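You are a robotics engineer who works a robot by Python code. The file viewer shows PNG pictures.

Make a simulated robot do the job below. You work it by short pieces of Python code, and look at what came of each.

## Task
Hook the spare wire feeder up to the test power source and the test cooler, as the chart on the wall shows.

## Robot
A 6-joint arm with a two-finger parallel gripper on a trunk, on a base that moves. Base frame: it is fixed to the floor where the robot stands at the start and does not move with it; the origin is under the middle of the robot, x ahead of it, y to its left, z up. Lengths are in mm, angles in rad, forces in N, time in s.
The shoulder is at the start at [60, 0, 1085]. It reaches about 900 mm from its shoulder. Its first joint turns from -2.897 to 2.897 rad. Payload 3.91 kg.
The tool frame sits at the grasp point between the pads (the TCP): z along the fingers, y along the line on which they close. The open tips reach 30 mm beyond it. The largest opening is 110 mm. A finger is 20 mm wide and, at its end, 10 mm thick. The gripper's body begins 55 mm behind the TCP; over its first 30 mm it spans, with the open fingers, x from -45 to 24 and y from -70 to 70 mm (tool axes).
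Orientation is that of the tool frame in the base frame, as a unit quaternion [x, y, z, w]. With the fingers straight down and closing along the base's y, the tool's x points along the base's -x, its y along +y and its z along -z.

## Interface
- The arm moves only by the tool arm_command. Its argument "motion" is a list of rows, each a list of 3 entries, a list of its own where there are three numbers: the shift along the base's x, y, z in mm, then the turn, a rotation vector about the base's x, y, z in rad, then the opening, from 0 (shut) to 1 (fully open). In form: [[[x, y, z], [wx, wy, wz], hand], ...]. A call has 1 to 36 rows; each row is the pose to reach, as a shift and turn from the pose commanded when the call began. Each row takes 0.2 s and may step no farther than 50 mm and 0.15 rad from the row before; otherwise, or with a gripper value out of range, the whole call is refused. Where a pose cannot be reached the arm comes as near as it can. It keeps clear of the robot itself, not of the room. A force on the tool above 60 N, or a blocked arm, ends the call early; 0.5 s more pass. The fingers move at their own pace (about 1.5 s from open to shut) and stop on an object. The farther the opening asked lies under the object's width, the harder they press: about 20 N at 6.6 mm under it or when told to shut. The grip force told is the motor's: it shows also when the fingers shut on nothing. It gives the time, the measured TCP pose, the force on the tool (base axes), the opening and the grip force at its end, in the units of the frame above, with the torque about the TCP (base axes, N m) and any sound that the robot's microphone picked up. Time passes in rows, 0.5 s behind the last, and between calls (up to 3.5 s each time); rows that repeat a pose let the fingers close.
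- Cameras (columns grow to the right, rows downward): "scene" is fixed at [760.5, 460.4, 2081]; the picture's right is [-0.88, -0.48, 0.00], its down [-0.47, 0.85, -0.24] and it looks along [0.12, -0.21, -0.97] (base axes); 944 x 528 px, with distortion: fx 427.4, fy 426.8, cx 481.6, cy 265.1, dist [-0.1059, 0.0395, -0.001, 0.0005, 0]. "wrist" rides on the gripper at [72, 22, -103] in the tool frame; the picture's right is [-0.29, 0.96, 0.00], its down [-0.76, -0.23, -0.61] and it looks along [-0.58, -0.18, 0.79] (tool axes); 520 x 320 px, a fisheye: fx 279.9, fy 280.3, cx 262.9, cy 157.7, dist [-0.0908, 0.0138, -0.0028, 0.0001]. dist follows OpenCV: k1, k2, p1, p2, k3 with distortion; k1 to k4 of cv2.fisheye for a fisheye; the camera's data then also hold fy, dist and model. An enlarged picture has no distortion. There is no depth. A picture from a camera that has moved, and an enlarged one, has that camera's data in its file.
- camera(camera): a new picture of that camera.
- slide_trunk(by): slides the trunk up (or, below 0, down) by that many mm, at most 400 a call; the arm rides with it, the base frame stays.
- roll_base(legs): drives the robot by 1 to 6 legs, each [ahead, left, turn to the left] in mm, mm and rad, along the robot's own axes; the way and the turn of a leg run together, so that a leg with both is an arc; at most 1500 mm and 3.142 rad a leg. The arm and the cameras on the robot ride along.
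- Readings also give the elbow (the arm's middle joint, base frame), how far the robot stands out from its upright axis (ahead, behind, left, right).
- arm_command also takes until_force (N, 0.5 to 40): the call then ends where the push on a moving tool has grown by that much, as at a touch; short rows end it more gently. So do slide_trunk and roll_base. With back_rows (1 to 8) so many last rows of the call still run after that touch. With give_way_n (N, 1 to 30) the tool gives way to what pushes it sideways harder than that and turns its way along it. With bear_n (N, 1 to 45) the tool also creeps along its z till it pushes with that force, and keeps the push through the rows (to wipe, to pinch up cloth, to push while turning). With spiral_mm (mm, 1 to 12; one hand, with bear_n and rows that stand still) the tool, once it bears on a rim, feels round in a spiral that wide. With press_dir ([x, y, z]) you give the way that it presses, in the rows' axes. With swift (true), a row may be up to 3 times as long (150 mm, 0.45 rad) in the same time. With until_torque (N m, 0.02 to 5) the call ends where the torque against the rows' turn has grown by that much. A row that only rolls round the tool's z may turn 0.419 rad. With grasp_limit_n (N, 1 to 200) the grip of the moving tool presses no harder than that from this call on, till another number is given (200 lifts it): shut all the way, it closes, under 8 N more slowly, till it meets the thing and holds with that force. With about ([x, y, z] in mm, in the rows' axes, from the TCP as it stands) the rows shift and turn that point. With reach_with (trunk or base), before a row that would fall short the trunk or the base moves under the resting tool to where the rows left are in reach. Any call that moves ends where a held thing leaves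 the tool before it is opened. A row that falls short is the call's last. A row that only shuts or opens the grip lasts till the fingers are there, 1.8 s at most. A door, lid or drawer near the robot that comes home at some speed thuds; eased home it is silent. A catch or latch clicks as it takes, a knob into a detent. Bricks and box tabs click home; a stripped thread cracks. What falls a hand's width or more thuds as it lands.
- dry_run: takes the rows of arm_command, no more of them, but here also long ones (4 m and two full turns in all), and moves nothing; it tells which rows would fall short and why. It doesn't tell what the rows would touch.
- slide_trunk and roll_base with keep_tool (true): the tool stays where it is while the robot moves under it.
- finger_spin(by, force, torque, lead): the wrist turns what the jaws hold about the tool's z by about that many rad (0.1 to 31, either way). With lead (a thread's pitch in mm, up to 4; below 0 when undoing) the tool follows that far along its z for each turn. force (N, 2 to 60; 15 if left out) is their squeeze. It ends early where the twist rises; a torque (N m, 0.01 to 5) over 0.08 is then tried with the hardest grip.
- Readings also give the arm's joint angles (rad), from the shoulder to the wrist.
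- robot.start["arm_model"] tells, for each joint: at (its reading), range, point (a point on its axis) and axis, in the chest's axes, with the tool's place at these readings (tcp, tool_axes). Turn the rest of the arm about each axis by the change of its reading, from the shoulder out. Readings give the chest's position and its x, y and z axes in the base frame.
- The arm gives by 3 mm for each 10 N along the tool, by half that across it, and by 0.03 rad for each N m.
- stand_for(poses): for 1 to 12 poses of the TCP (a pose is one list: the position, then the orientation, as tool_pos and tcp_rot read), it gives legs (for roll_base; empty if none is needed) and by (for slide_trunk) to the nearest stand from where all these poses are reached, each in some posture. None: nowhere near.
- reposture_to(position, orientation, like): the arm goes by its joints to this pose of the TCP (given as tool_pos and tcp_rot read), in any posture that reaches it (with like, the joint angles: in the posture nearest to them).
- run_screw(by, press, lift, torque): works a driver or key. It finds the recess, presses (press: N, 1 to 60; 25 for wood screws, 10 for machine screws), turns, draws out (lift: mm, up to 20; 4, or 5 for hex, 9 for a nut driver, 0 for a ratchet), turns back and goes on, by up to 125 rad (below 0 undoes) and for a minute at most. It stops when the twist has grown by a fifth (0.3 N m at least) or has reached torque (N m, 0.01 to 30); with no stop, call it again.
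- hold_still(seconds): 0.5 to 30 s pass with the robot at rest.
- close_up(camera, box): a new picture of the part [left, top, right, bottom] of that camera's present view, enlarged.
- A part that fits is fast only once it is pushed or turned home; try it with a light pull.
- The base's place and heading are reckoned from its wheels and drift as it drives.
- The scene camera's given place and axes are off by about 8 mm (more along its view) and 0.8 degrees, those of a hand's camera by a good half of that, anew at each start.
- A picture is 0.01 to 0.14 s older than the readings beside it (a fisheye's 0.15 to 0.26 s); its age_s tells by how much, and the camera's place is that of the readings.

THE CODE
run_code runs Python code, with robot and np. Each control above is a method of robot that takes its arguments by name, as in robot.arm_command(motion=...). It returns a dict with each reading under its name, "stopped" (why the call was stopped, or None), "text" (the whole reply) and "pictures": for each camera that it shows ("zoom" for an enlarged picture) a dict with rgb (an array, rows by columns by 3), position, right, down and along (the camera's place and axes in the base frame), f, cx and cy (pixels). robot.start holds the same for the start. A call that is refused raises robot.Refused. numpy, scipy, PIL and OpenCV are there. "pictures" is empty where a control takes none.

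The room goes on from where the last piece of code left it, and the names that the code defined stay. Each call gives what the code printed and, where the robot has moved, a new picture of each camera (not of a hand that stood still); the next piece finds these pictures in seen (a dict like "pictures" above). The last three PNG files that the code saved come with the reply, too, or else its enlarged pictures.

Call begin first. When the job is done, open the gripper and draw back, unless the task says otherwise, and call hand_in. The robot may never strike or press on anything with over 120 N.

Request:
begin()

```text
The code runs in /workdir/runs/start0.
clock: 0.0
tool_pos: [385.1, 101.3, 1285.2]
tcp_rot: [0.0, 1.0, 0.0, 0.0]
contact_force: [0.5, 0.1, -0.8]
torque: [0.0, 0.0, 0.0]
finger_gap: 109.9
grasp_force: 0.1
joint angles: [-0.3, 0.096, 0.0, 1.265, 0.0, 1.782, 0.298]
elbow: [64.8, 1.3, 1449.9]
trunk travel left (down, up): [-525.0, 65.0]
robot x, y, heading: [-0.5, -1.6, 0.001]
stands out: [433.0, 296.0, 296.0, 296.0]
chest position: [0.4, 0.9, 1085.5]
chest axes: [[1.0, 0.0, -0.0002], [0.0, 1.0, -0.0006], [0.0002, 0.0006, 1.0]]
at 0 s; pictures: scene, wrist
```

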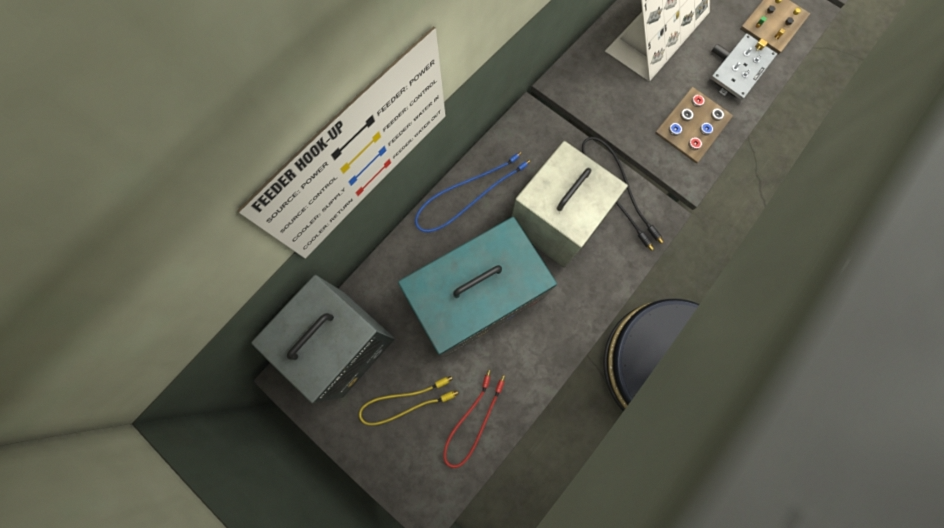

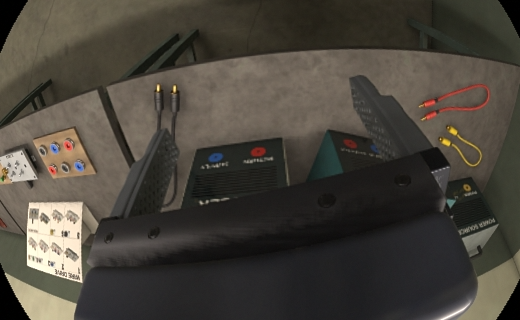

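```python
import json
print({k:v for k,v in robot.start.items() if k not in ('pictures',)})
for k,p in robot.start['pictures'].items():
    print(k,{a:b for a,b in p.items() if a!='rgb'})
r=robot.close_up(camera='scene',box=[230,20,460,265])
r=robot.close_up(camera='scene',box=[240,260,540,480])
r=robot.close_up(camera='scene',box=[400,120,690,360])
print(r['text'])
```

```text
{'stopped': None, 'text': 'clock: 0.0\ntool_pos: [385.1, 101.3, 1285.2]\ntcp_rot: [0.0, 1.0, 0.0, 0.0]\ncontact_force: [0.5, 0.1, -0.8]\ntorque: [0.0, 0.0, 0.0]\nfinger_gap: 109.9\ngrasp_force: 0.1\njoint angles: [-0.3, 0.096, 0.0, 1.265, 0.0, 1.782, 0.298]\nelbow: [64.8, 1.3, 1449.9]\ntrunk travel left (down, up): [-525.0, 65.0]\nrobot x, y, heading: [-0.5, -1.6, 0.001]\nstands out: [433.0, 296.0, 296.0, 296.0]\nchest position: [0.4, 0.9, 1085.5]\nchest axes: [[1.0, 0.0, -0.0002], [0.0, 1.0, -0.0006], [0.0002, 0.0006, 1.0]]', 'clock': 0.0, 'tool_pos': [385.1, 101.3, 1285.2], 'tcp_rot': [0.0, 1.0, 0.0, 0.0], 'contact_force': [0.5, 0.1, -0.8], 'torque': [0.0, 0.0, 0.0], 'finger_gap': 109.9, 'grasp_force': 0.1, 'joint angles': [-0.3, 0.096, 0.0, 1.265, 0.0, 1.782, 0.298], 'elbow': [64.8, 1.3, 1449.9], 'trunk travel left (down, up)': [-525.0, 65.0], 'robot x, y, heading': [-0.5, -1.6, 0.001], 'stands out': [433.0, 296.0, 296.0, 296.0], 'chest position': [0.4, 0.9, 1085.5], 'chest axes': [[1.0, 0.0, -0.0002], [0.0, 1.0, -0.0006], [0.0002, 0.0006, 1.0]], 'arm_model': {'at': [-0.29932, 0.09564, 0.0, 1.26467, 0.0, 1.78128, 0.29932], 'range': [[-2.86234, 2.86234], [-1.46608, 2.05949], [0.0, 0.0], [0.03491, 2.6529], [-2.86234, 2.86234], [-2.00713, 2.00713], [-3.00197, 3.00197]], 'point': [[59.8, -0.6, -165.5], [59.7, -0.7, 0.2], [69.7, 2.4, 108.9], [64.3, 0.6, 365.4], [170.8, 33.4, 358.6], [384.3, 99.3, 406.4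], [384.3, 99.3, 336.4]], 'axis': [[0.0002, 0.0006, -1.0], [-0.2949, 0.9555, 0.0005], [0.0, 0.0, 0.0], [-0.2949, 0.9555, 0.0005], [0.9344, 0.2883, 0.2094], [-0.2949, 0.9555, 0.0005], [0.0003, 0.0006, -1.0]], 'slides': [False, False, False, False, False, False, False], 'tcp': [384.3, 99.4, 201.4], 'tool_axes': [[-1.0, -0.0001, -0.0003], [-0.0001, 1.0, 0.0006], [0.0003, 0.0006, -1.0]]}}
scene {'position': array([ 760.5,  460.4, 2081. ]), 'right': array([-0.8752, -0.4838,  0.    ]), 'down': array([-0.4691,  0.8485, -0.245 ]), 'along': array([ 0.1185, -0.2144, -0.9695]), 'f': 427.4, 'cx': 481.6, 'cy': 265.1, 'fy': 426.8, 'dist': array([-0.1059,  0.0395, -0.001 ,  0.0005,  0.    ]), 'model': 'radial', 'age_s': 0.081}
wrist {'position': array([ 312.7,  122.5, 1388.4]), 'right': array([2.904e-01, 9.569e-01, 3.000e-04]), 'down': array([ 0.7592, -0.2307,  0.6086]), 'along': array([ 0.5824, -0.1766, -0.7935]), 'f': 279.9, 'cx': 262.9, 'cy': 157.7, 'fy': 280.3, 'dist': array([-0.0908,  0.0138, -0.0028,  0.0001]), 'model': 'fisheye', 'age_s': 0.217}
2.11 times; it has an f, cx and cy of its own
at 0 s; pictures: 002_zoom.png, 003_zoom.png, 004_zoom.png
```

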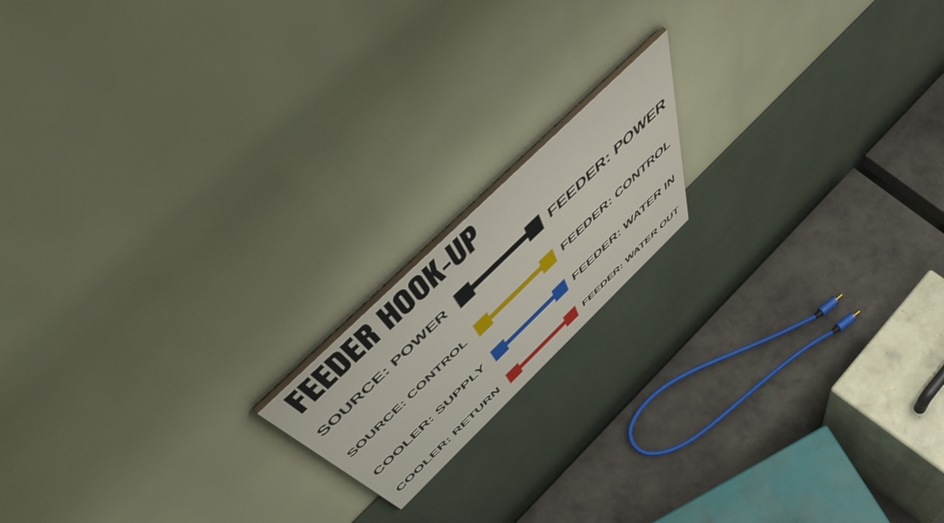

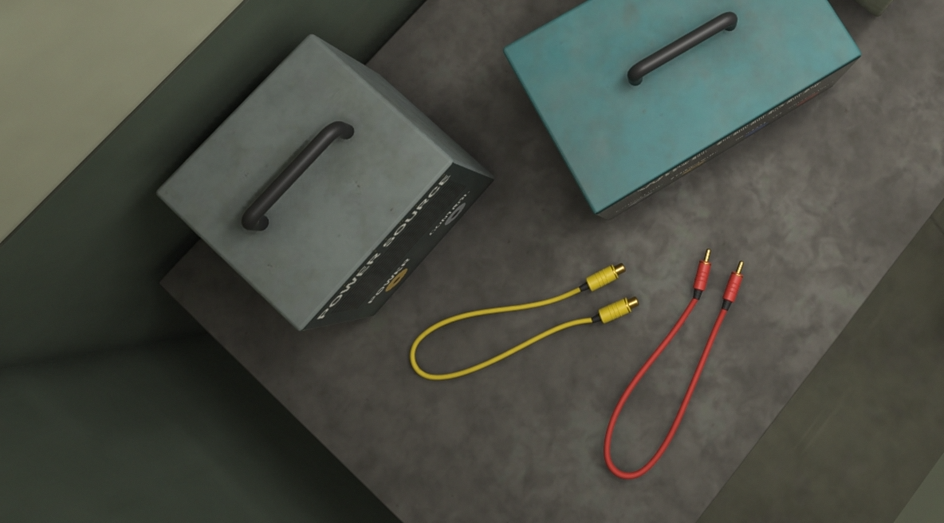

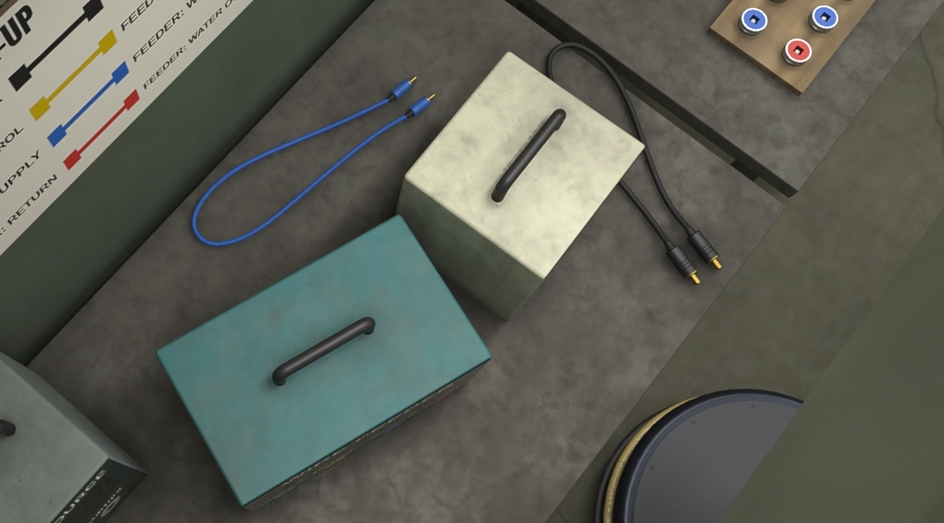

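```python
import cv2
from PIL import Image, ImageDraw
from scipy.spatial.transform import Rotation as Rot
np.set_printoptions(precision=2,suppress=True,linewidth=150)
def ray(p,u,v):
    K=np.array([[p['f'],0,p['cx']],[0,p.get('fy',p['f']),p['cy']],[0,0,1.]])
    pt=np.array([[[u,v]]],float)
    if p.get('dist') is not None and p.get('model')=='fisheye':
        n=cv2.fisheye.undistortPoints(pt,K,np.array(p['dist'],float))[0,0]
    elif p.get('dist') is not None and np.any(p['dist']):
        n=cv2.undistortPoints(pt,K,np.array(p['dist'],float))[0,0]
    else:
        n=np.array([(u-K[0,2])/K[0,0],(v-K[1,2])/K[1,1]])
    d=n[0]*np.array(p['right'])+n[1]*np.array(p['down'])+np.array(p['along'])
    return np.array(p['position'],float),d/np.linalg.norm(d)
def onz(p,u,v,z):
    o,d=ray(p,u,v); return o+d*(z-o[2])/d[2]
def proj(p,X):
    X=np.atleast_2d(np.array(X,float))-np.array(p['position'])
    c=np.stack([X@p['right'],X@p['down'],X@p['along']],1)
    K=np.array([[p['f'],0,p['cx']],[0,p.get('fy',p['f']),p['cy']],[0,0,1.]])
    if p.get('dist') is not None and p.get('model')=='fisheye':
        return cv2.fisheye.projectPoints(c[None],np.zeros(3),np.zeros(3),K,np.array(p['dist'],float))[0][0]
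    d=np.array(p['dist'],float) if p.get('dist') is not None else np.zeros(5)
    return cv2.projectPoints(c,np.zeros(3),np.zeros(3),K,d)[0][:,0]
def tri(rays):
    A=np.zeros((3,3));b=np.zeros(3)
    for o,d in rays:
        M=np.eye(3)-np.outer(d,d);A+=M;b+=M@o
    X=np.linalg.solve(A,b)
    return X,[float(np.round(np.linalg.norm(np.cross(X-o,d)),2)) for o,d in rays]
S0=robot.start['pictures']['scene'];W0=robot.start['pictures']['wrist']
r=robot.close_up(camera='wrist',box=[130,60,330,220]); print({a:b for a,b in r['pictures']['zoom'].items() if a!='rgb'})
r=robot.close_up(camera='wrist',box=[290,60,520,250])
print('black tip',tri([ray(S0,652,248),ray(W0,175,87)]),tri([ray(S0,662,242),ray(W0,158,87)]))
print('red tip',tri([ray(S0,489,371),ray(W0,421,121)]),tri([ray(S0,503,376),ray(W0,419,106)]))
print('table corner',tri([ray(S0,693,209),ray(W0,105,87)]))
```

```text
{'position': array([ 312.7,  122.5, 1388.4]), 'right': array([0.29, 0.96, 0.  ]), 'down': array([ 0.76, -0.23,  0.61]), 'along': array([ 0.58, -0.18, -0.79]), 'f': 633.1, 'cx': 355.2, 'cy': 310.2, 'age_s': 0.217}
black tip (array([ 475.77, -128.57,  824.03]), [5.75, 5.75]) (array([ 457.3 , -159.02,  836.26]), [8.05, 8.05])
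red tip (array([743.56, 446.68, 807.49]), [0.55, 0.55]) (array([699.49, 441.1 , 801.04]), [1.49, 1.49])
table corner (array([ 403.82, -320.27,  812.15]), [2.59, 2.59])
at 0 s; pictures: 005_zoom.png, 006_zoom.png
```

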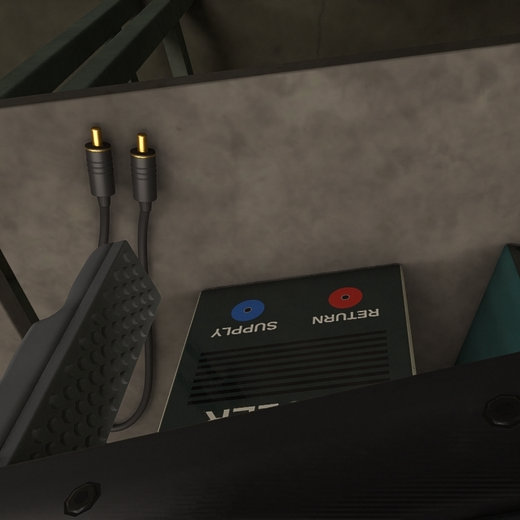

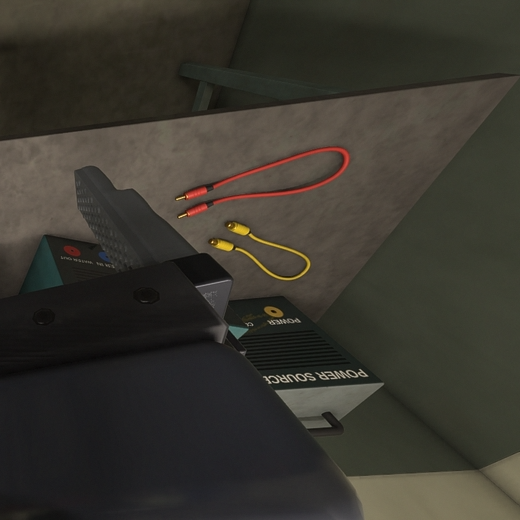

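```python
for n,(u,v) in dict(front_r=(693,209),front_l=(453,526),back_r=(528,90),back_l=(254,380),left=(400,520),
  blk1=(646,240),blk2=(656,235),blkloop=(592,138),blue1=(514,159),blue2=(524,166),blueloop=(420,228),y1=(442,383),y2=(447,397),yloop=(360,413),r1=(487,381),r2=(501,386),rloop=(453,467)).items():
    print(n,onz(S0,u,v,805))
for z in (960,1000,1040):
  print(z)
  for n,pts in dict(cool=[(564,141),(628,184),(581,247),(514,199)],feed=[(513,218),(556,285),(440,353),(400,283)],src=[(316,274),(379,331),(313,402),(252,343)]).items():
    print(n,[onz(S0,u,v,z)[:2] for u,v in pts])
# top-down rectified picture
def ortho(p,z,x0=300,x1=1400,y0=-500,y1=900,s=0.7):
    H=int((x1-x0)*s);W=int((y1-y0)*s)
    xx=x1-np.arange(H)/s; yy=y1-np.arange(W)/s
    X=np.stack([np.repeat(xx,W),np.tile(yy,H),np.full(H*W,z)],1)
    uv=proj(p,X).reshape(H,W,2).astype(np.float32)
    im=cv2.remap(p['rgb'],uv[...,0],uv[...,1],cv2.INTER_CUBIC)
    im=np.ascontiguousarray(im)
    for x in range(int(np.ceil(x0/100))*100,x1,100):
        r_=int((x1-x)*s); cv2.line(im,(0,r_),(12,r_),(255,255,255),1); cv2.putText(im,str(x),(14,r_+4),0,0.4,(255,255,255),1)
        for y in range(int(np.ceil(y0/100))*100,y1,100):
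            cv2.drawMarker(im,(int((y1-y)*s),r_),(255,255,255),cv2.MARKER_CROSS,5,1)
    for y in range(int(np.ceil(y0/100))*100,y1,100):
        c=int((y1-y)*s); cv2.putText(im,str(y),(c-12,12),0,0.4,(255,255,255),1)
    return im
Image.fromarray(ortho(S0,805)).save('o.png')
```

```text
front_r [ 402.96 -321.75  805.  ]
front_l [625.86 867.39 805.  ]
back_r [1080.75 -454.65  805.  ]
back_l [1339.39  817.14  805.  ]
left [761.38 926.48 805.  ]
blk1 [ 499.55 -146.03  805.  ]
blk2 [ 477.49 -177.49  805.  ]
blkloop [ 804.39 -391.23  805.  ]
blue1 [ 998.07 -190.86  805.  ]
blue2 [ 957.34 -184.18  805.  ]
blueloop [1145.27  166.47  805.  ]
y1 [845.99 543.51 805.  ]
y2 [813.59 570.86 805.  ]
yloop [1010.36  734.61  805.  ]
r1 [734.52 474.99 805.  ]
r2 [692.13 467.89 805.  ]
rloop [703.17 730.5  805.  ]
960
cool [array([ 867.64, -236.99]), array([ 644.58, -203.44]), array([683.15,  35.33]), array([910.72,  -0.43])]
feed [array([886.52,  51.5 ]), array([696.15, 164.23]), array([878.07, 470.1 ]), array([1065.46,  362.18])]
src [array([1281.66,  453.78]), array([1046.87,  499.45]), array([1100.63,  739.81]), array([1329.97,  697.43])]
1000
cool [array([ 863.82, -212.1 ]), array([ 648.72, -179.75]), array([685.91,  50.5 ]), array([905.36,  16.01])]
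feed [array([882.03,  66.09]), array([698.45, 174.8 ]), array([873.87, 469.75]), array([1054.58,  365.68])]
src [array([1263.06,  454.02]), array([1036.65,  498.06]), array([1088.49,  729.84]), array([1309.65,  688.97])]
1040
cool [array([ 860.  , -187.22]), array([ 652.86, -156.07]), array([688.67,  65.67]), array([900.  ,  32.45])]
feed [array([877.53,  80.68]), array([700.75, 185.37]), array([869.68, 469.41]), array([1043.7 ,  369.19])]
src [array([1244.47,  454.25]), array([1026.43,  496.67]), array([1076.35,  719.87]), array([1289.33,  680.51])]
at 0 s; pictures: o.png
```

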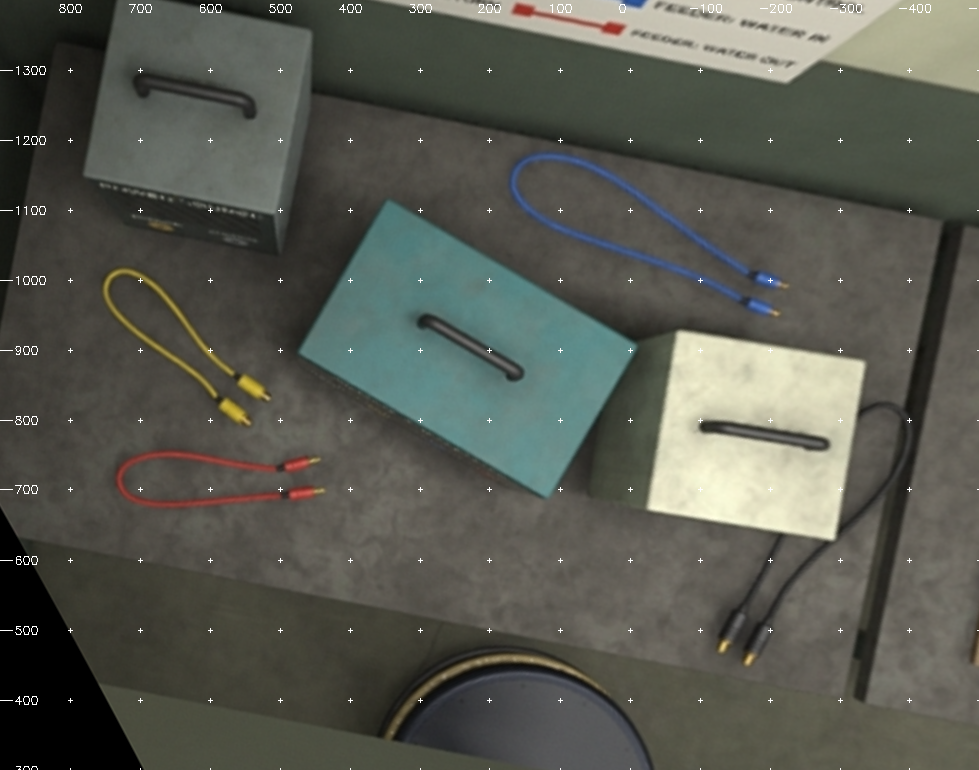

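```python
LAST={'r':robot.start}
def upd(r):
    if 'tool_pos' in r: LAST['r']=r
    return r
def pose():
    r=LAST['r']; return np.array(r['tool_pos'],float),Rot.from_quat(r['tcp_rot']).as_matrix()
def RR(yaw,tilt,roll=0):
    y=np.radians(yaw);t=np.radians(tilt)
    z=np.array([np.sin(t)*np.cos(y),np.sin(t)*np.sin(y),-np.cos(t)]);yy=np.array([-np.sin(y),np.cos(y),0])
    R=np.stack([np.cross(yy,z),yy,z],1)
    return R@Rot.from_rotvec([0,0,np.radians(roll)]).as_matrix()
G={'g':1.0}
def mkrows(wps,g=None,step=40,astep=0.12):
    p0,R0=pose(); rows=[]; pp,Rp=p0,R0
    g=G['g'] if g is None else g
    for p,R in wps:
        p=np.array(p,float); R=Rp if R is None else R
        w=Rot.from_matrix(R@Rp.T).as_rotvec()
        n=max(1,int(np.ceil(max(np.linalg.norm(p-pp)/step,np.linalg.norm(w)/astep))))
        for i in range(1,n+1):
            Ri=Rot.from_rotvec(w*i/n).as_matrix()@Rp
            rows.append((pp+(p-pp)*i/n,Ri))
        pp,Rp=p,R
    return rows,g
def rel(rows,g,p0,R0):
    return [[[float(a) for a in (p-p0)],[float(a) for a in Rot.from_matrix(R@R0.T).as_rotvec()],float(g)] for p,R in rows]
def brief(r):
    R=Rot.from_quat(r['tcp_rot']).as_matrix(); z=R[:,2]
    print('t',r['clock'],'pos',r['tool_pos'],'yaw %.1f tilt %.1f yz %.3f'%(np.degrees(np.arctan2(-R[0,1],R[1,1])),np.degrees(np.arccos(-z[2])),R[2,1]),'F',r['contact_force'],'T',r['torque'],'gap',r['finger_gap'],'gf',r['grasp_force'],'q',r['joint angles'],'STOP:' ,r['stopped'])
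    known=('clock','tool_pos','tcp_rot','contact_force','torque','finger_gap','grasp_force','joint angles','elbow','trunk travel','robot x','stands out','chest')
    for l in r['text'].split('\n'):
        if not l.startswith(known): print('   >>',l)
def path(wps,g=None,step=40,astep=0.12,quiet=False,**kw):
    rows,g=mkrows(wps,g,step,astep); G['g']=g
    p0,R0=pose()
    while rows:
        ch,rows=rows[:36],rows[36:]
        r=upd(robot.arm_command(motion=rel(ch,g,p0,R0),**kw))
        p0,R0=ch[-1]
        if r['stopped'] or np.linalg.norm(np.array(r['tool_pos'])-p0)>15: break
    if not quiet or r['stopped']: brief(r)
    return r
def go(p,R=None,g=None,**kw): return path([(p,R)],g,**kw)
def dry(wps):
    p0,R0=pose(); rows,g=mkrows(wps,None,200,0.6)
    r=robot.dry_run(motion=rel(rows,g,p0,R0)); print(r['text'])
def cam(c='wrist'):
    r=robot.camera(camera=c); return r['pictures'][c]
def zoom(box,c='wrist'):
    return robot.close_up(camera=c,box=[int(b) for b in box])['pictures']['zoom']
def save(im,n,s=1):
    a=im['rgb'] if isinstance(im,dict) else im
    if s!=1: a=cv2.resize(a,None,fx=s,fy=s,interpolation=cv2.INTER_CUBIC)
    Image.fromarray(a).save(n)
print('floor corner',onz(S0,135,425,0),onz(S0,225,527,0))
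dry([([480,100,1250],RR(0,50))])
r=go([480,100,1250],RR(0,50))
```

```text
floor corner [2104.82 1525.66    0.  ] [1445.57 1661.53    0.  ]
every row is in reach
t 2.6 pos [478.5, 98.9, 1251.7] yaw 0.0 tilt 50.0 yz -0.004 F [-0.4, -0.9, -1.0] T [0.04, 0.0, 0.0] gap 109.9 gf 0.0 q [-0.361, -0.058, 0.0, 1.728, -0.449, 0.686, 0.593] STOP: None
   >> joints allow a turn about the tool's z of: [2.443, -3.491]
at 3 s; pictures: scene, wrist
```

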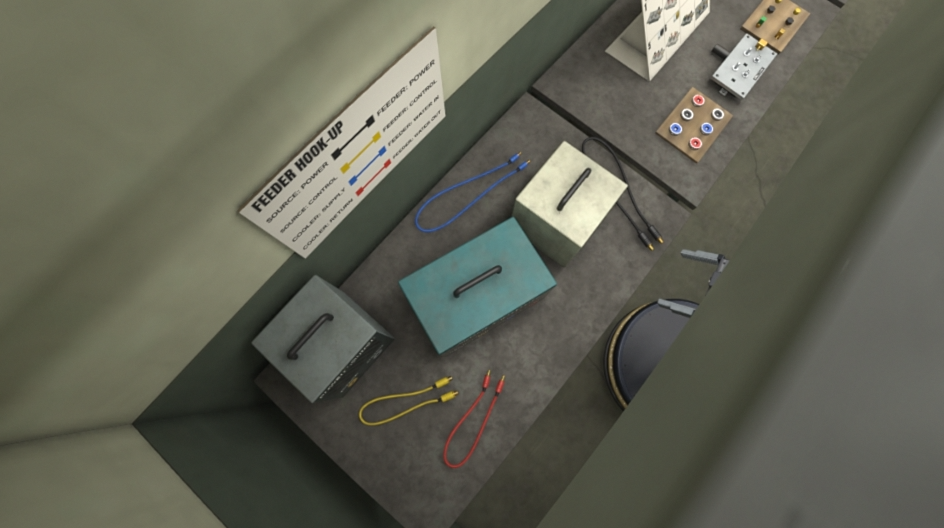

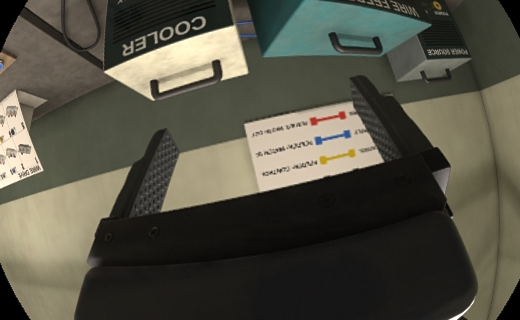

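```python
dry([([480,300,1350],RR(45,110))])
r=go([480,300,1350],RR(45,110))
Wup=cam(); save(Wup['rgb'][::-1,::-1].copy(),'a.png',2)
```

```text
would fall short: row 2, 3 (row 2: the arm can't take that pose from this posture; short by 46.0 mm and 0.262 rad; another posture of the arm reaches the last pose; with reach_with the robot looks for a place from which the rows are in reach)
t 4.0 pos [480.0, 186.2, 1293.3] yaw 19.5 tilt 75.7 yz 0.107 F [0.8, 0.2, 0.4] T [0.04, 0.03, -0.02] gap 109.9 gf 0.0 q [-0.452, -0.086, 0.0, 1.871, -1.171, 0.087, 1.302] STOP: None
   >> out of reach, approached as far as the arm can: row 5 (row 5: the arm can't take that pose from this posture; short by 5.0 mm and 0.035 rad)
   >> joints allow a turn about the tool's z of: [1.745, -4.538]
at 4 s; pictures: scene, wrist, a.png
```

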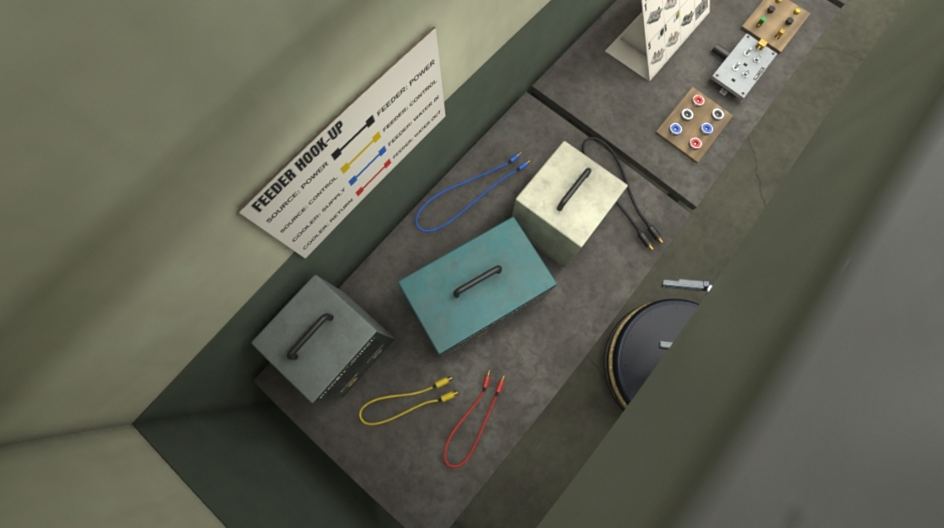

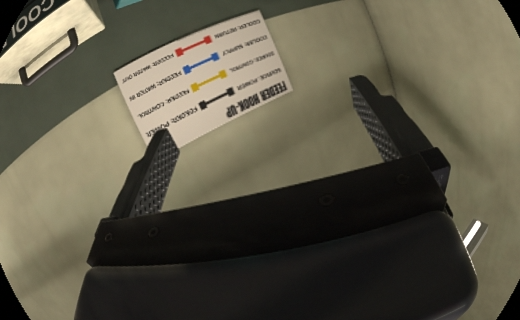

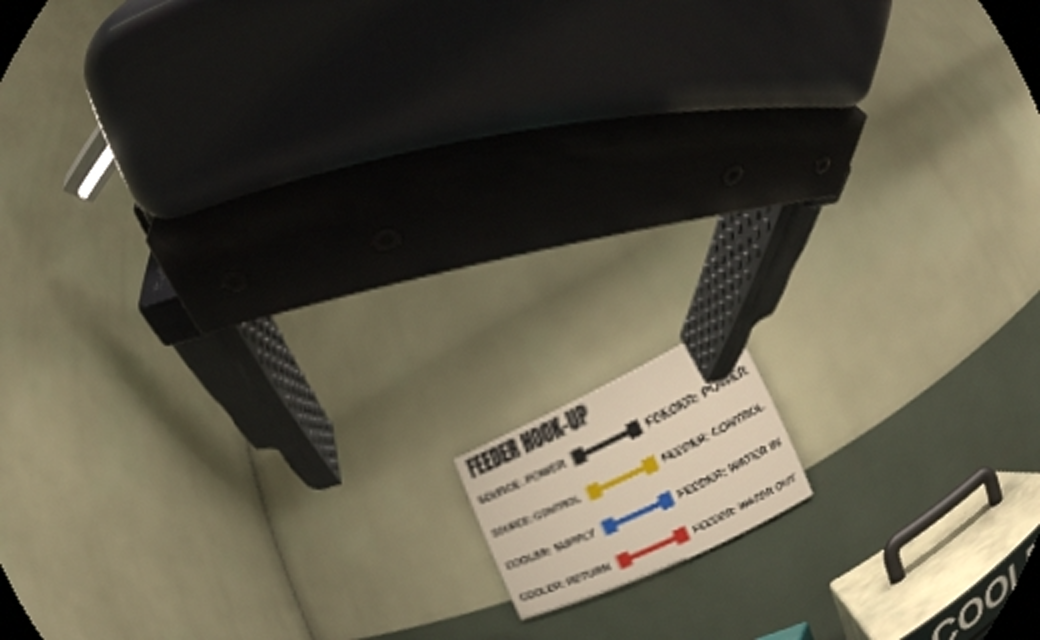

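```python
o,d1=ray(S0,912,0);o,d2=ray(S0,540,527);n=np.cross(d1,d2)
for uv in [(486,227),(478,221)]:
    oo,d=ray(Wup,*uv); s=((o-oo)@n)/(d@n); print(oo+s*d)
r=go([480,100,1250],RR(0,50))
dry([([470,60,1000],RR(-10,40))])
r=go([470,60,1000],RR(-10,40))
A1=cam(); save(A1['rgb'][::-1,::-1].copy(),'a.png',2)
```

```text
[-14984.46 -27812.38 -29909.35]
[1066.2  1311.88 2512.99]
t 5.7 pos [480.8, 100.0, 1251.0] yaw -0.1 tilt 50.1 yz 0.001 F [0.6, 0.1, -0.3] T [-0.03, 0.01, -0.03] gap 109.9 gf 0.1 q [-0.361, -0.056, 0.0, 1.731, -0.449, 0.677, 0.597] STOP: None
   >> joints allow a turn about the tool's z of: [2.269, -3.491]
every row is in reach
t 8.1 pos [470.1, 60.5, 1001.0] yaw -9.8 tilt 40.3 yz -0.003 F [-0.3, 0.3, 0.0] T [-0.03, 0.02, -0.04] gap 109.9 gf 0.0 q [-0.286, 0.361, 0.0, 2.096, -1.459, 0.293, 1.812] STOP: None
   >> joints allow a turn about the tool's z of: [1.222, -4.712]
at 8 s; pictures: scene, wrist, a.png
```

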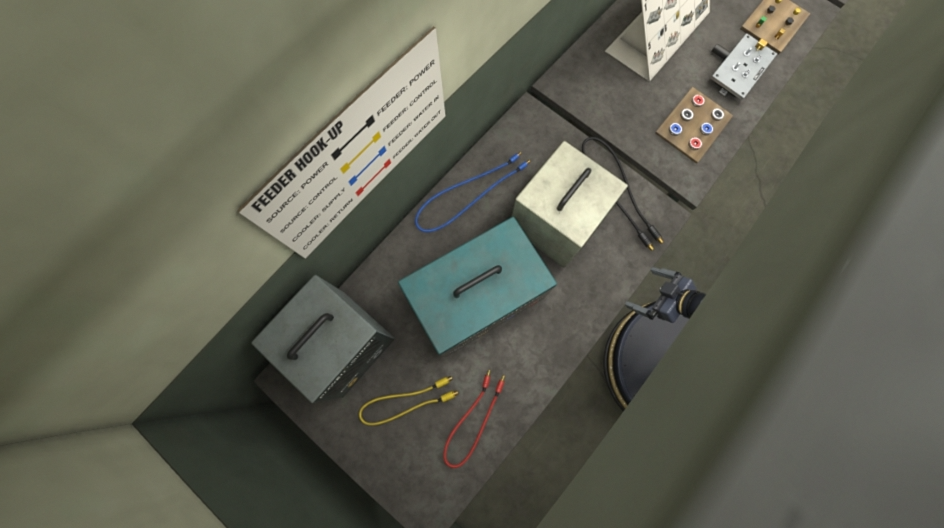

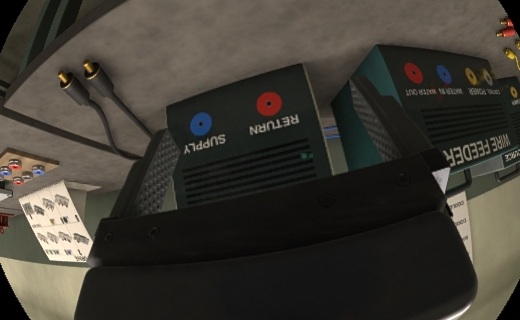

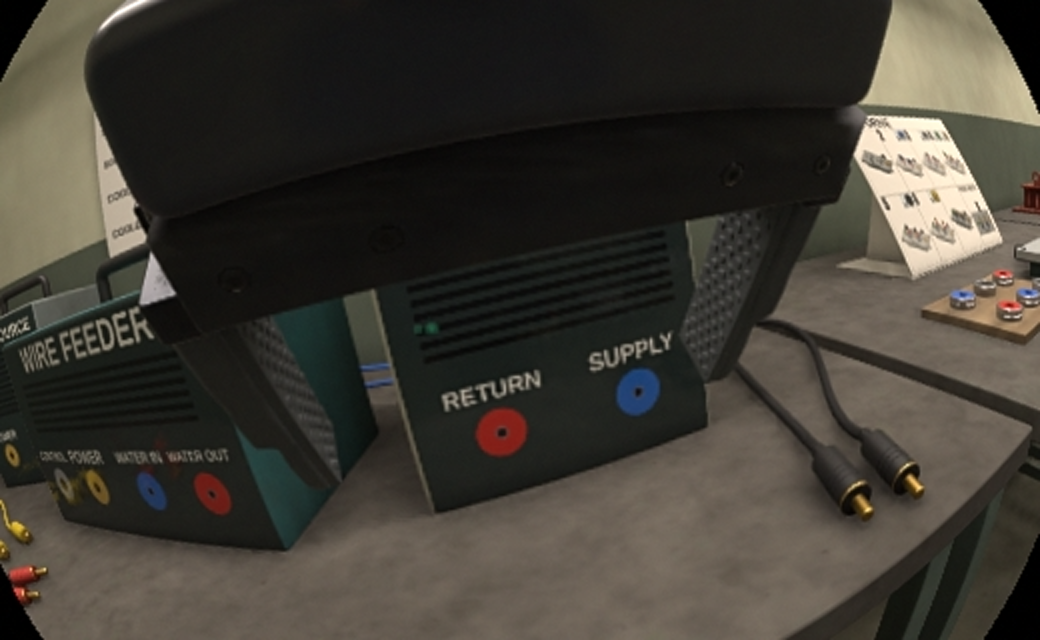

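```python
def zat(u,v,h=44):
    u=min(max(u,h),520-h);v=min(max(v,h),320-h)
    return zoom([u-h,v-h,u+h,v+h])
def flip(p): return np.ascontiguousarray(p['rgb'][::-1,::-1])
z1=zat(269,103);z2=zat(201,124);z3=zat(82,85);z4=zat(450,78,62)
print(z1['rgb'].shape,z1['f'],z1['cx'],z1['cy'],z4['rgb'].shape)
save(np.vstack([np.hstack([flip(z1),flip(z2)]),np.hstack([flip(z4),flip(z3)])]),'a.png')
```

```text
(520, 520, 3) 1532.2 223.0 578.7 (520, 520, 3)
at 8 s; pictures: a.png
```

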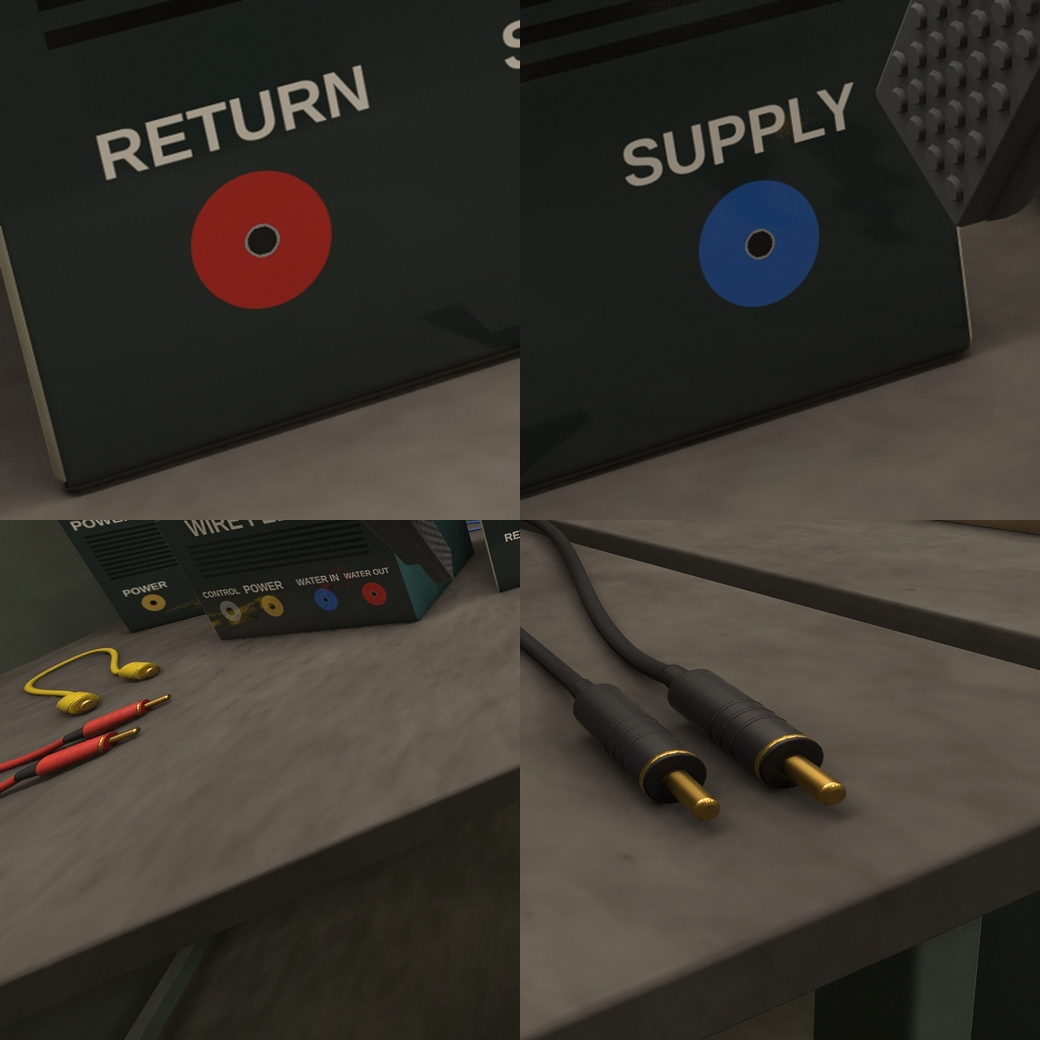

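```python
SK={}
for n,a,b in [('cR',(258,153),(269,103)),('cS',(215,158),(201,124)),('fO',(350,143),(414,73))]:
    X,e=tri([ray(W0,*a),ray(A1,*b)]);SK[n]=X;print(n,X,e)
def colmask(rgb,kind):
    hsv=cv2.cvtColor(rgb,cv2.COLOR_RGB2HSV).astype(int);h,s,v=hsv[...,0],hsv[...,1],hsv[...,2]
    if kind=='red': m=((h<8)|(h>172))&(s>130)&(v>50)
    if kind=='blue': m=(h>98)&(h<120)&(s>110)&(v>50)
    if kind=='gold': m=(h>13)&(h<30)&(s>120)&(v>70)
    if kind=='grey': m=(s<70)&(v>70)
    return m.astype(np.uint8)
def finddisc(z,kind,near=None,maxd=200):
    m=colmask(z['rgb'],kind); m=cv2.morphologyEx(m,cv2.MORPH_OPEN,np.ones((3,3),np.uint8))
    cs,hi=cv2.findContours(m,cv2.RETR_CCOMP,cv2.CHAIN_APPROX_NONE)
    near=np.array(z['rgb'].shape[1::-1])/2 if near is None else np.array(near)
    best=None
    for i,c in enumerate(cs):
        if hi[0][i][3]<0 or len(c)<20: continue
        par=cs[hi[0][i][3]]
        e=cv2.fitEllipse(c);E=cv2.fitEllipse(par)
        ra=max(e[1])/max(E[1])
        if ra<0.12 or ra>0.7: continue
        if np.linalg.norm(np.array(e[0])-E[0])>0.12*max(E[1]): continue
        d=np.linalg.norm(np.array(e[0])-near)
        if d<maxd and (best is None or d<best[0]): best=(d,e,E,c,par)
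    return best
KIND=dict(cR='red',cS='blue',fO='red',fI='blue',fP='gold',fC='grey',sP='gold',sC='grey')
for z,k in((z1,'red'),(z2,'blue')):
    b=finddisc(z,k);print(b[1],b[2])
def strip(p): return {a:b for a,b in p.items() if a!='rgb'}
print(strip(z1),pose())
```

```text
cR [665.84   5.87 886.3 ] [1.8, 1.8]
cS [651.15 -91.35 887.31] [3.19, 3.19]
fO [696.01 209.83 890.25] [1.43, 1.43]
((257.0972595214844, 278.985107421875), (33.43407440185547, 36.99781036376953), 54.6948127746582) ((258.19512939453125, 279.68896484375), (133.65281677246094, 146.02943420410156), 50.71654510498047)
((279.52313232421875, 275.21142578125), (29.816659927368164, 33.63453674316406), 34.781349182128906) ((280.4613952636719, 275.91796875), (115.02641296386719, 130.8570098876953), 32.71864318847656)
{'position': array([ 352.9,  100.8, 1032.2]), 'right': array([0.38, 0.91, 0.19]), 'down': array([ 0.15, -0.26,  0.96]), 'along': array([ 0.91, -0.34, -0.23]), 'f': 1532.2, 'cx': 223.0, 'cy': 578.7, 'age_s': 0.237} (array([ 470.1,   60.5, 1001. ]), array([[-0.75,  0.17,  0.64],
       [ 0.13,  0.99, -0.11],
       [-0.65, -0.  , -0.76]]))
at 8 s; pictures: none, as the robot has not moved
```

```python
from scipy.optimize import least_squares
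AM=robot.start['arm_model'];IDX=[0,1,3,4,5,6]
QL=np.array(AM['range'])[IDX]
def fk(q6):
    R=np.eye(3);t=np.zeros(3);pts=[]
    for q,i in zip(q6,IDX):
        a=np.array(AM['axis'][i]);a=a/np.linalg.norm(a);p=np.array(AM['point'][i])
        pts.append(R@p+t)
        Ri=Rot.from_rotvec(a*(q-AM['at'][i])).as_matrix()
        t=R@(p-Ri@p)+t;R=R@Ri
    return R@np.array(AM['tcp'])+t,R@np.array(AM['tool_axes']).T,pts
def chest():
    r=LAST['r'];return np.array(r['chest position']),np.array(r['chest axes']).T
def qnow(): return np.array(LAST['r']['joint angles'])[IDX]
def ik(p,R,q0=None,ch=None):
    c,C=chest() if ch is None else (np.array(ch[:3],float),Rot.from_euler('z',ch[3],degrees=True).as_matrix())
    pl=C.T@(np.array(p)-c);Rl=C.T@R
    def f(q):
        a,B,_=fk(q);return np.r_[(a-pl)/200,Rot.from_matrix(B@Rl.T).as_rotvec()]
    q0=qnow() if q0 is None else np.array(q0,float)
    s=least_squares(f,np.clip(q0,QL[:,0]+1e-3,QL[:,1]-1e-3),bounds=(QL[:,0],QL[:,1]))
    return s.x,float(np.linalg.norm(s.fun)),[C@x+c for x in fk(s.x)[2]]
c,C=chest();a,B,pts=fk(qnow());print(C@a+c,pose()[0],[C@x+c for x in pts],LAST['r']['elbow'])
qn=[0,0.5,1.5,0,1,0]
for zc in (1085,950,850,750):
  for x in (560,660,760):
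    q,e,pts=ik([x,0,900],RR(0,30),qn,(0,0,zc,0));print(zc,x,q,round(e,3),pts[2],pts[4])
```

```text
[ 468.99   59.06 1001.24] [ 470.1   60.5 1001. ] [array([ 60.23,   0.2 , 919.98]), array([  60.2 ,    0.2 , 1085.68]), array([ 156.68,   28.63, 1436.78]), array([ 199.65,   41.2 , 1334.51]), array([ 338.24,   81.93, 1157.47]), array([ 382.91,   74.09, 1104.15])] [155.1, 28.7, 1434.1]
1085 560 [-0.    0.76  1.77 -0.01  0.09  0.02] 0.0 [ 288.76   -0.4  1369.68] [ 457.56    0.02 1077.57]
1085 660 [-0.    0.92  1.4  -0.    0.3   0.  ] 0.0 [ 332.08   -0.39 1328.53] [ 557.56    0.02 1077.57]
1085 760 [-0.    1.14  0.94 -0.    0.55  0.  ] 0.0 [ 377.35   -0.37 1265.46] [ 657.56    0.02 1077.57]
950 560 [-0.    0.46  1.7  -0.    0.46  0.  ] 0.0 [ 195.01   -0.56 1289.44] [ 457.56    0.02 1077.57]
950 660 [-0.    0.69  1.33 -0.    0.6   0.  ] 0.0 [ 267.79   -0.48 1250.36] [ 557.56    0.02 1077.57]
950 760 [-0.    0.95  0.86 -0.    0.81  0.  ] 0.0 [ 338.24   -0.41 1186.45] [ 657.56    0.01 1077.57]
850 560 [-0.    0.32  1.55 -0.    0.75  0.  ] 0.0 [ 145.29   -0.65 1205.26] [ 457.56    0.02 1077.57]
850 660 [-0.    0.58  1.19 -0.    0.85  0.  ] 0.0 [ 233.51   -0.52 1171.43] [ 557.56    0.02 1077.57]
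850 760 [-0.    0.88  0.68 -0.    1.05  0.  ] 0.0 [ 321.31   -0.41 1105.06] [ 657.56    0.01 1077.57]
750 560 [-0.    0.25  1.33 -0.    1.04  0.  ] 0.0 [ 121.76   -0.69 1110.12] [ 457.56    0.02 1077.57]
750 660 [-0.    0.54  0.95 -0.    1.13  0.  ] 0.0 [ 220.19   -0.53 1078.28] [ 557.56    0.01 1077.57]
750 760 [-0.    0.92  0.32 -0.    1.38  0.  ] 0.0 [330.33  -0.37 995.46] [ 657.56    0.01 1077.57]
at 8 s; pictures: none, as the robot has not moved
```

```python
r=go([480,60,1250],RR(-10,30))
r=upd(robot.slide_trunk(by=-200));brief(r)
print(r['text'])
```

```text
t 10.2 pos [478.0, 57.6, 1249.4] yaw -9.8 tilt 29.9 yz 0.000 F [0.4, -0.5, -0.5] T [-0.03, -0.01, 0.01] gap 109.9 gf 0.0 q [-0.23, 0.054, 0.0, 1.496, -0.218, 1.117, 0.45] STOP: None
   >> joints allow a turn about the tool's z of: [2.443, -3.316]
t 13.2 pos [480.9, 58.4, 1049.6] yaw -9.8 tilt 29.9 yz 0.000 F [-1.0, 0.2, 0.1] T [0.04, -0.02, -0.02] gap 109.9 gf 0.2 q [-0.23, 0.056, 0.0, 1.494, -0.218, 1.115, 0.452] STOP: None
clock: 13.2
tool_pos: [480.9, 58.4, 1049.6]
tcp_rot: [0.083, 0.963, -0.022, 0.257]
contact_force: [-1.0, 0.2, 0.1]
torque: [0.04, -0.02, -0.02]
finger_gap: 109.9
grasp_force: 0.2
joint angles: [-0.23, 0.056, 0.0, 1.494, -0.218, 1.115, 0.452]
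elbow: [51.3, -1.3, 1250.1]
trunk travel left (down, up): [-325.0, 265.0]
robot x, y, heading: [-0.5, -1.6, 0.001]
stands out: [512.0, 296.0, 296.0, 296.0]
chest position: [0.9, 0.5, 885.9]
chest axes: [[1.0, 0.0, -0.0002], [0.0, 1.0, -0.0006], [0.0002, 0.0006, 1.0]]
at 13 s; pictures: scene, wrist
```

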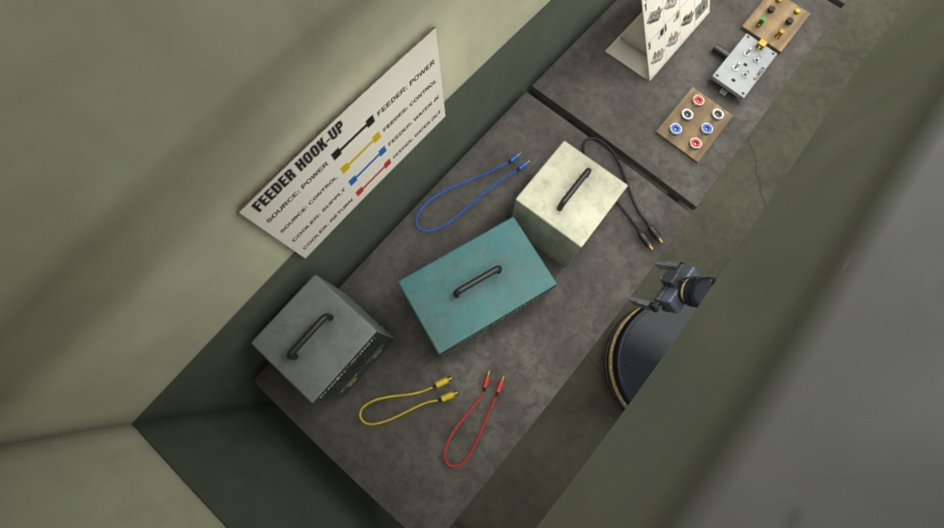

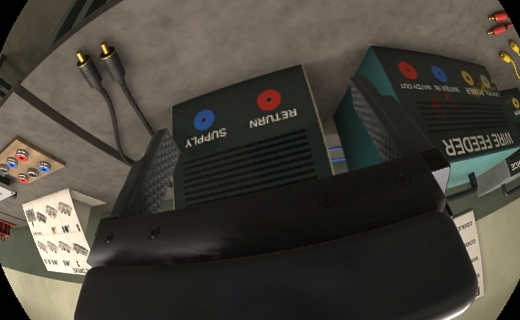

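```python
CMD={'p':pose()[0],'R':pose()[1]}
def sync(): CMD['p'],CMD['R']=pose()
def mkrows(wps,g=None,step=40,astep=0.12):
    pp,Rp=CMD['p'],CMD['R']; rows=[]
    g=G['g'] if g is None else g
    for p,R in wps:
        p=pp if p is None else np.array(p,float); R=Rp if R is None else R
        w=Rot.from_matrix(R@Rp.T).as_rotvec()
        n=max(1,int(np.ceil(max(np.linalg.norm(p-pp)/step,np.linalg.norm(w)/astep))))
        for i in range(1,n+1):
            rows.append((pp+(p-pp)*i/n,Rot.from_rotvec(w*i/n).as_matrix()@Rp))
        pp,Rp=p,R
    return rows,g
def path(wps,g=None,step=40,astep=0.12,quiet=False,**kw):
    rows,g=mkrows(wps,g,step,astep); G['g']=g
    while rows:
        ch,rows=rows[:36],rows[36:]
        r=upd(robot.arm_command(motion=rel(ch,g,CMD['p'],CMD['R']),**kw))
        CMD['p'],CMD['R']=ch[-1]
        bad=r['stopped'] or 'out of reach' in r['text'] or np.linalg.norm(np.array(r['tool_pos'])-CMD['p'])>12
        if bad or 'bear_n' in kw or 'give_way_n' in kw:
            sync()
            if bad: quiet=False; r['bad']=True; break
    if not quiet: brief(r)
    return r
def dry(wps):
    rows,g=mkrows(wps,None,200,0.6)
    r=robot.dry_run(motion=rel(rows,g,CMD['p'],CMD['R'])); print('dry:',r['text']); return r['text'].startswith('every row')
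def brief(r):
    R=Rot.from_quat(r['tcp_rot']).as_matrix(); z=R[:,2]
    print('t',r['clock'],'pos',r['tool_pos'],'yaw %.1f tilt %.1f yz %.3f'%(np.degrees(np.arctan2(-R[0,1],R[1,1])),np.degrees(np.arccos(-z[2])),R[2,1]),'F',r['contact_force'],'T',r['torque'],'gap',r['finger_gap'],'gf',r['grasp_force'],'q',r['joint angles'],'STOP:' ,r['stopped'])
    known=('clock','tool_pos','tcp_rot','contact_force','torque','finger_gap','grasp_force','joint angles','elbow','trunk travel','robot x','stands out','chest','joints allow')
    for l in r['text'].split('\n'):
        if not l.startswith(known): print('   >>',l)
def observe(names,h=44):
    w=cam(); out={}
    for n in names:
        u,v=proj(w,SK[n])[0]
        if not(15<u<505 and 10<v<215): continue
        z=zat(u,v,h); b=finddisc(z,KIND[n],proj(z,SK[n])[0],130)
        if b is None: continue
        out[n]=dict(cam=strip(z),uv=np.array(b[1][0]),UV=np.array(b[2][0]),e=b[1],E=b[2],cmd=(CMD['p'].copy(),CMD['R'].copy()),meas=pose(),q=qnow())
    return out
d=np.array([0.873-0.698,0.470-0.175,0]);d/=np.linalg.norm(d)
SK['fI']=SK['fO']+d*70;SK['fP']=SK['fO']+d*170;SK['fC']=SK['fO']+d*240
w=cam();print({n:proj(w,SK[n])[0] for n in SK})
OBS=[]
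views=[([480,60,1050],RR(-10,30)),([520,-20,950],RR(-10,35)),([520,-40,950],RR(-10,35,45)),([520,0,960],RR(-10,35,-45)),([480,100,930],RR(-20,50)),([520,-120,1000],RR(20,25))]
for p,R in views:
    if not dry([(p,R)]): continue
    r=go(p,R,quiet=True); o=observe(['cR','cS','fO','fI']); OBS.append(o)
    print(p,pose()[0]-CMD['p'],np.degrees(Rot.from_matrix(pose()[1]@CMD['R'].T).as_rotvec()),list(o))
save(flip(cam()),'a.png',2)
```

```text
{'cR': array([268.28, 100.89]), 'cS': array([202.45, 121.33]), 'fO': array([408.75,  70.15]), 'fI': array([439.25,  74.56]), 'fP': array([471.13,  80.56]), 'fC': array([487.62,  84.3 ])}
dry: every row is in reach
[480, 60, 1050] [-2.9  0.2 -1.1] [-0.17  0.21 -0.39] ['cR', 'cS', 'fO', 'fI']
dry: every row is in reach
[520, -20, 950] [-2.8 -0.5 -1.2] [ 0.28  0.03 -0.02] ['cR', 'cS', 'fO']
dry: every row is in reach
[520, -40, 950] [-2.5 -0.9 -1.8] [ 0.33  0.37 -0.19] ['cR', 'cS']
dry: every row is in reach
[520, 0, 960] [-3.2  0.3 -1.5] [-0.02 -0.19 -0.22] ['cR', 'cS']
dry: every row is in reach
[480, 100, 930] [-3.1 -0.4 -1.7] [ 0.09 -0.23  0.11] ['cR', 'cS', 'fO', 'fI']
dry: every row is in reach
[520, -120, 1000] [-2.4 -1.2 -1. ] [0.01 0.15 0.06] ['cR', 'cS', 'fO']
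at 24 s; pictures: scene, wrist, a.png
```

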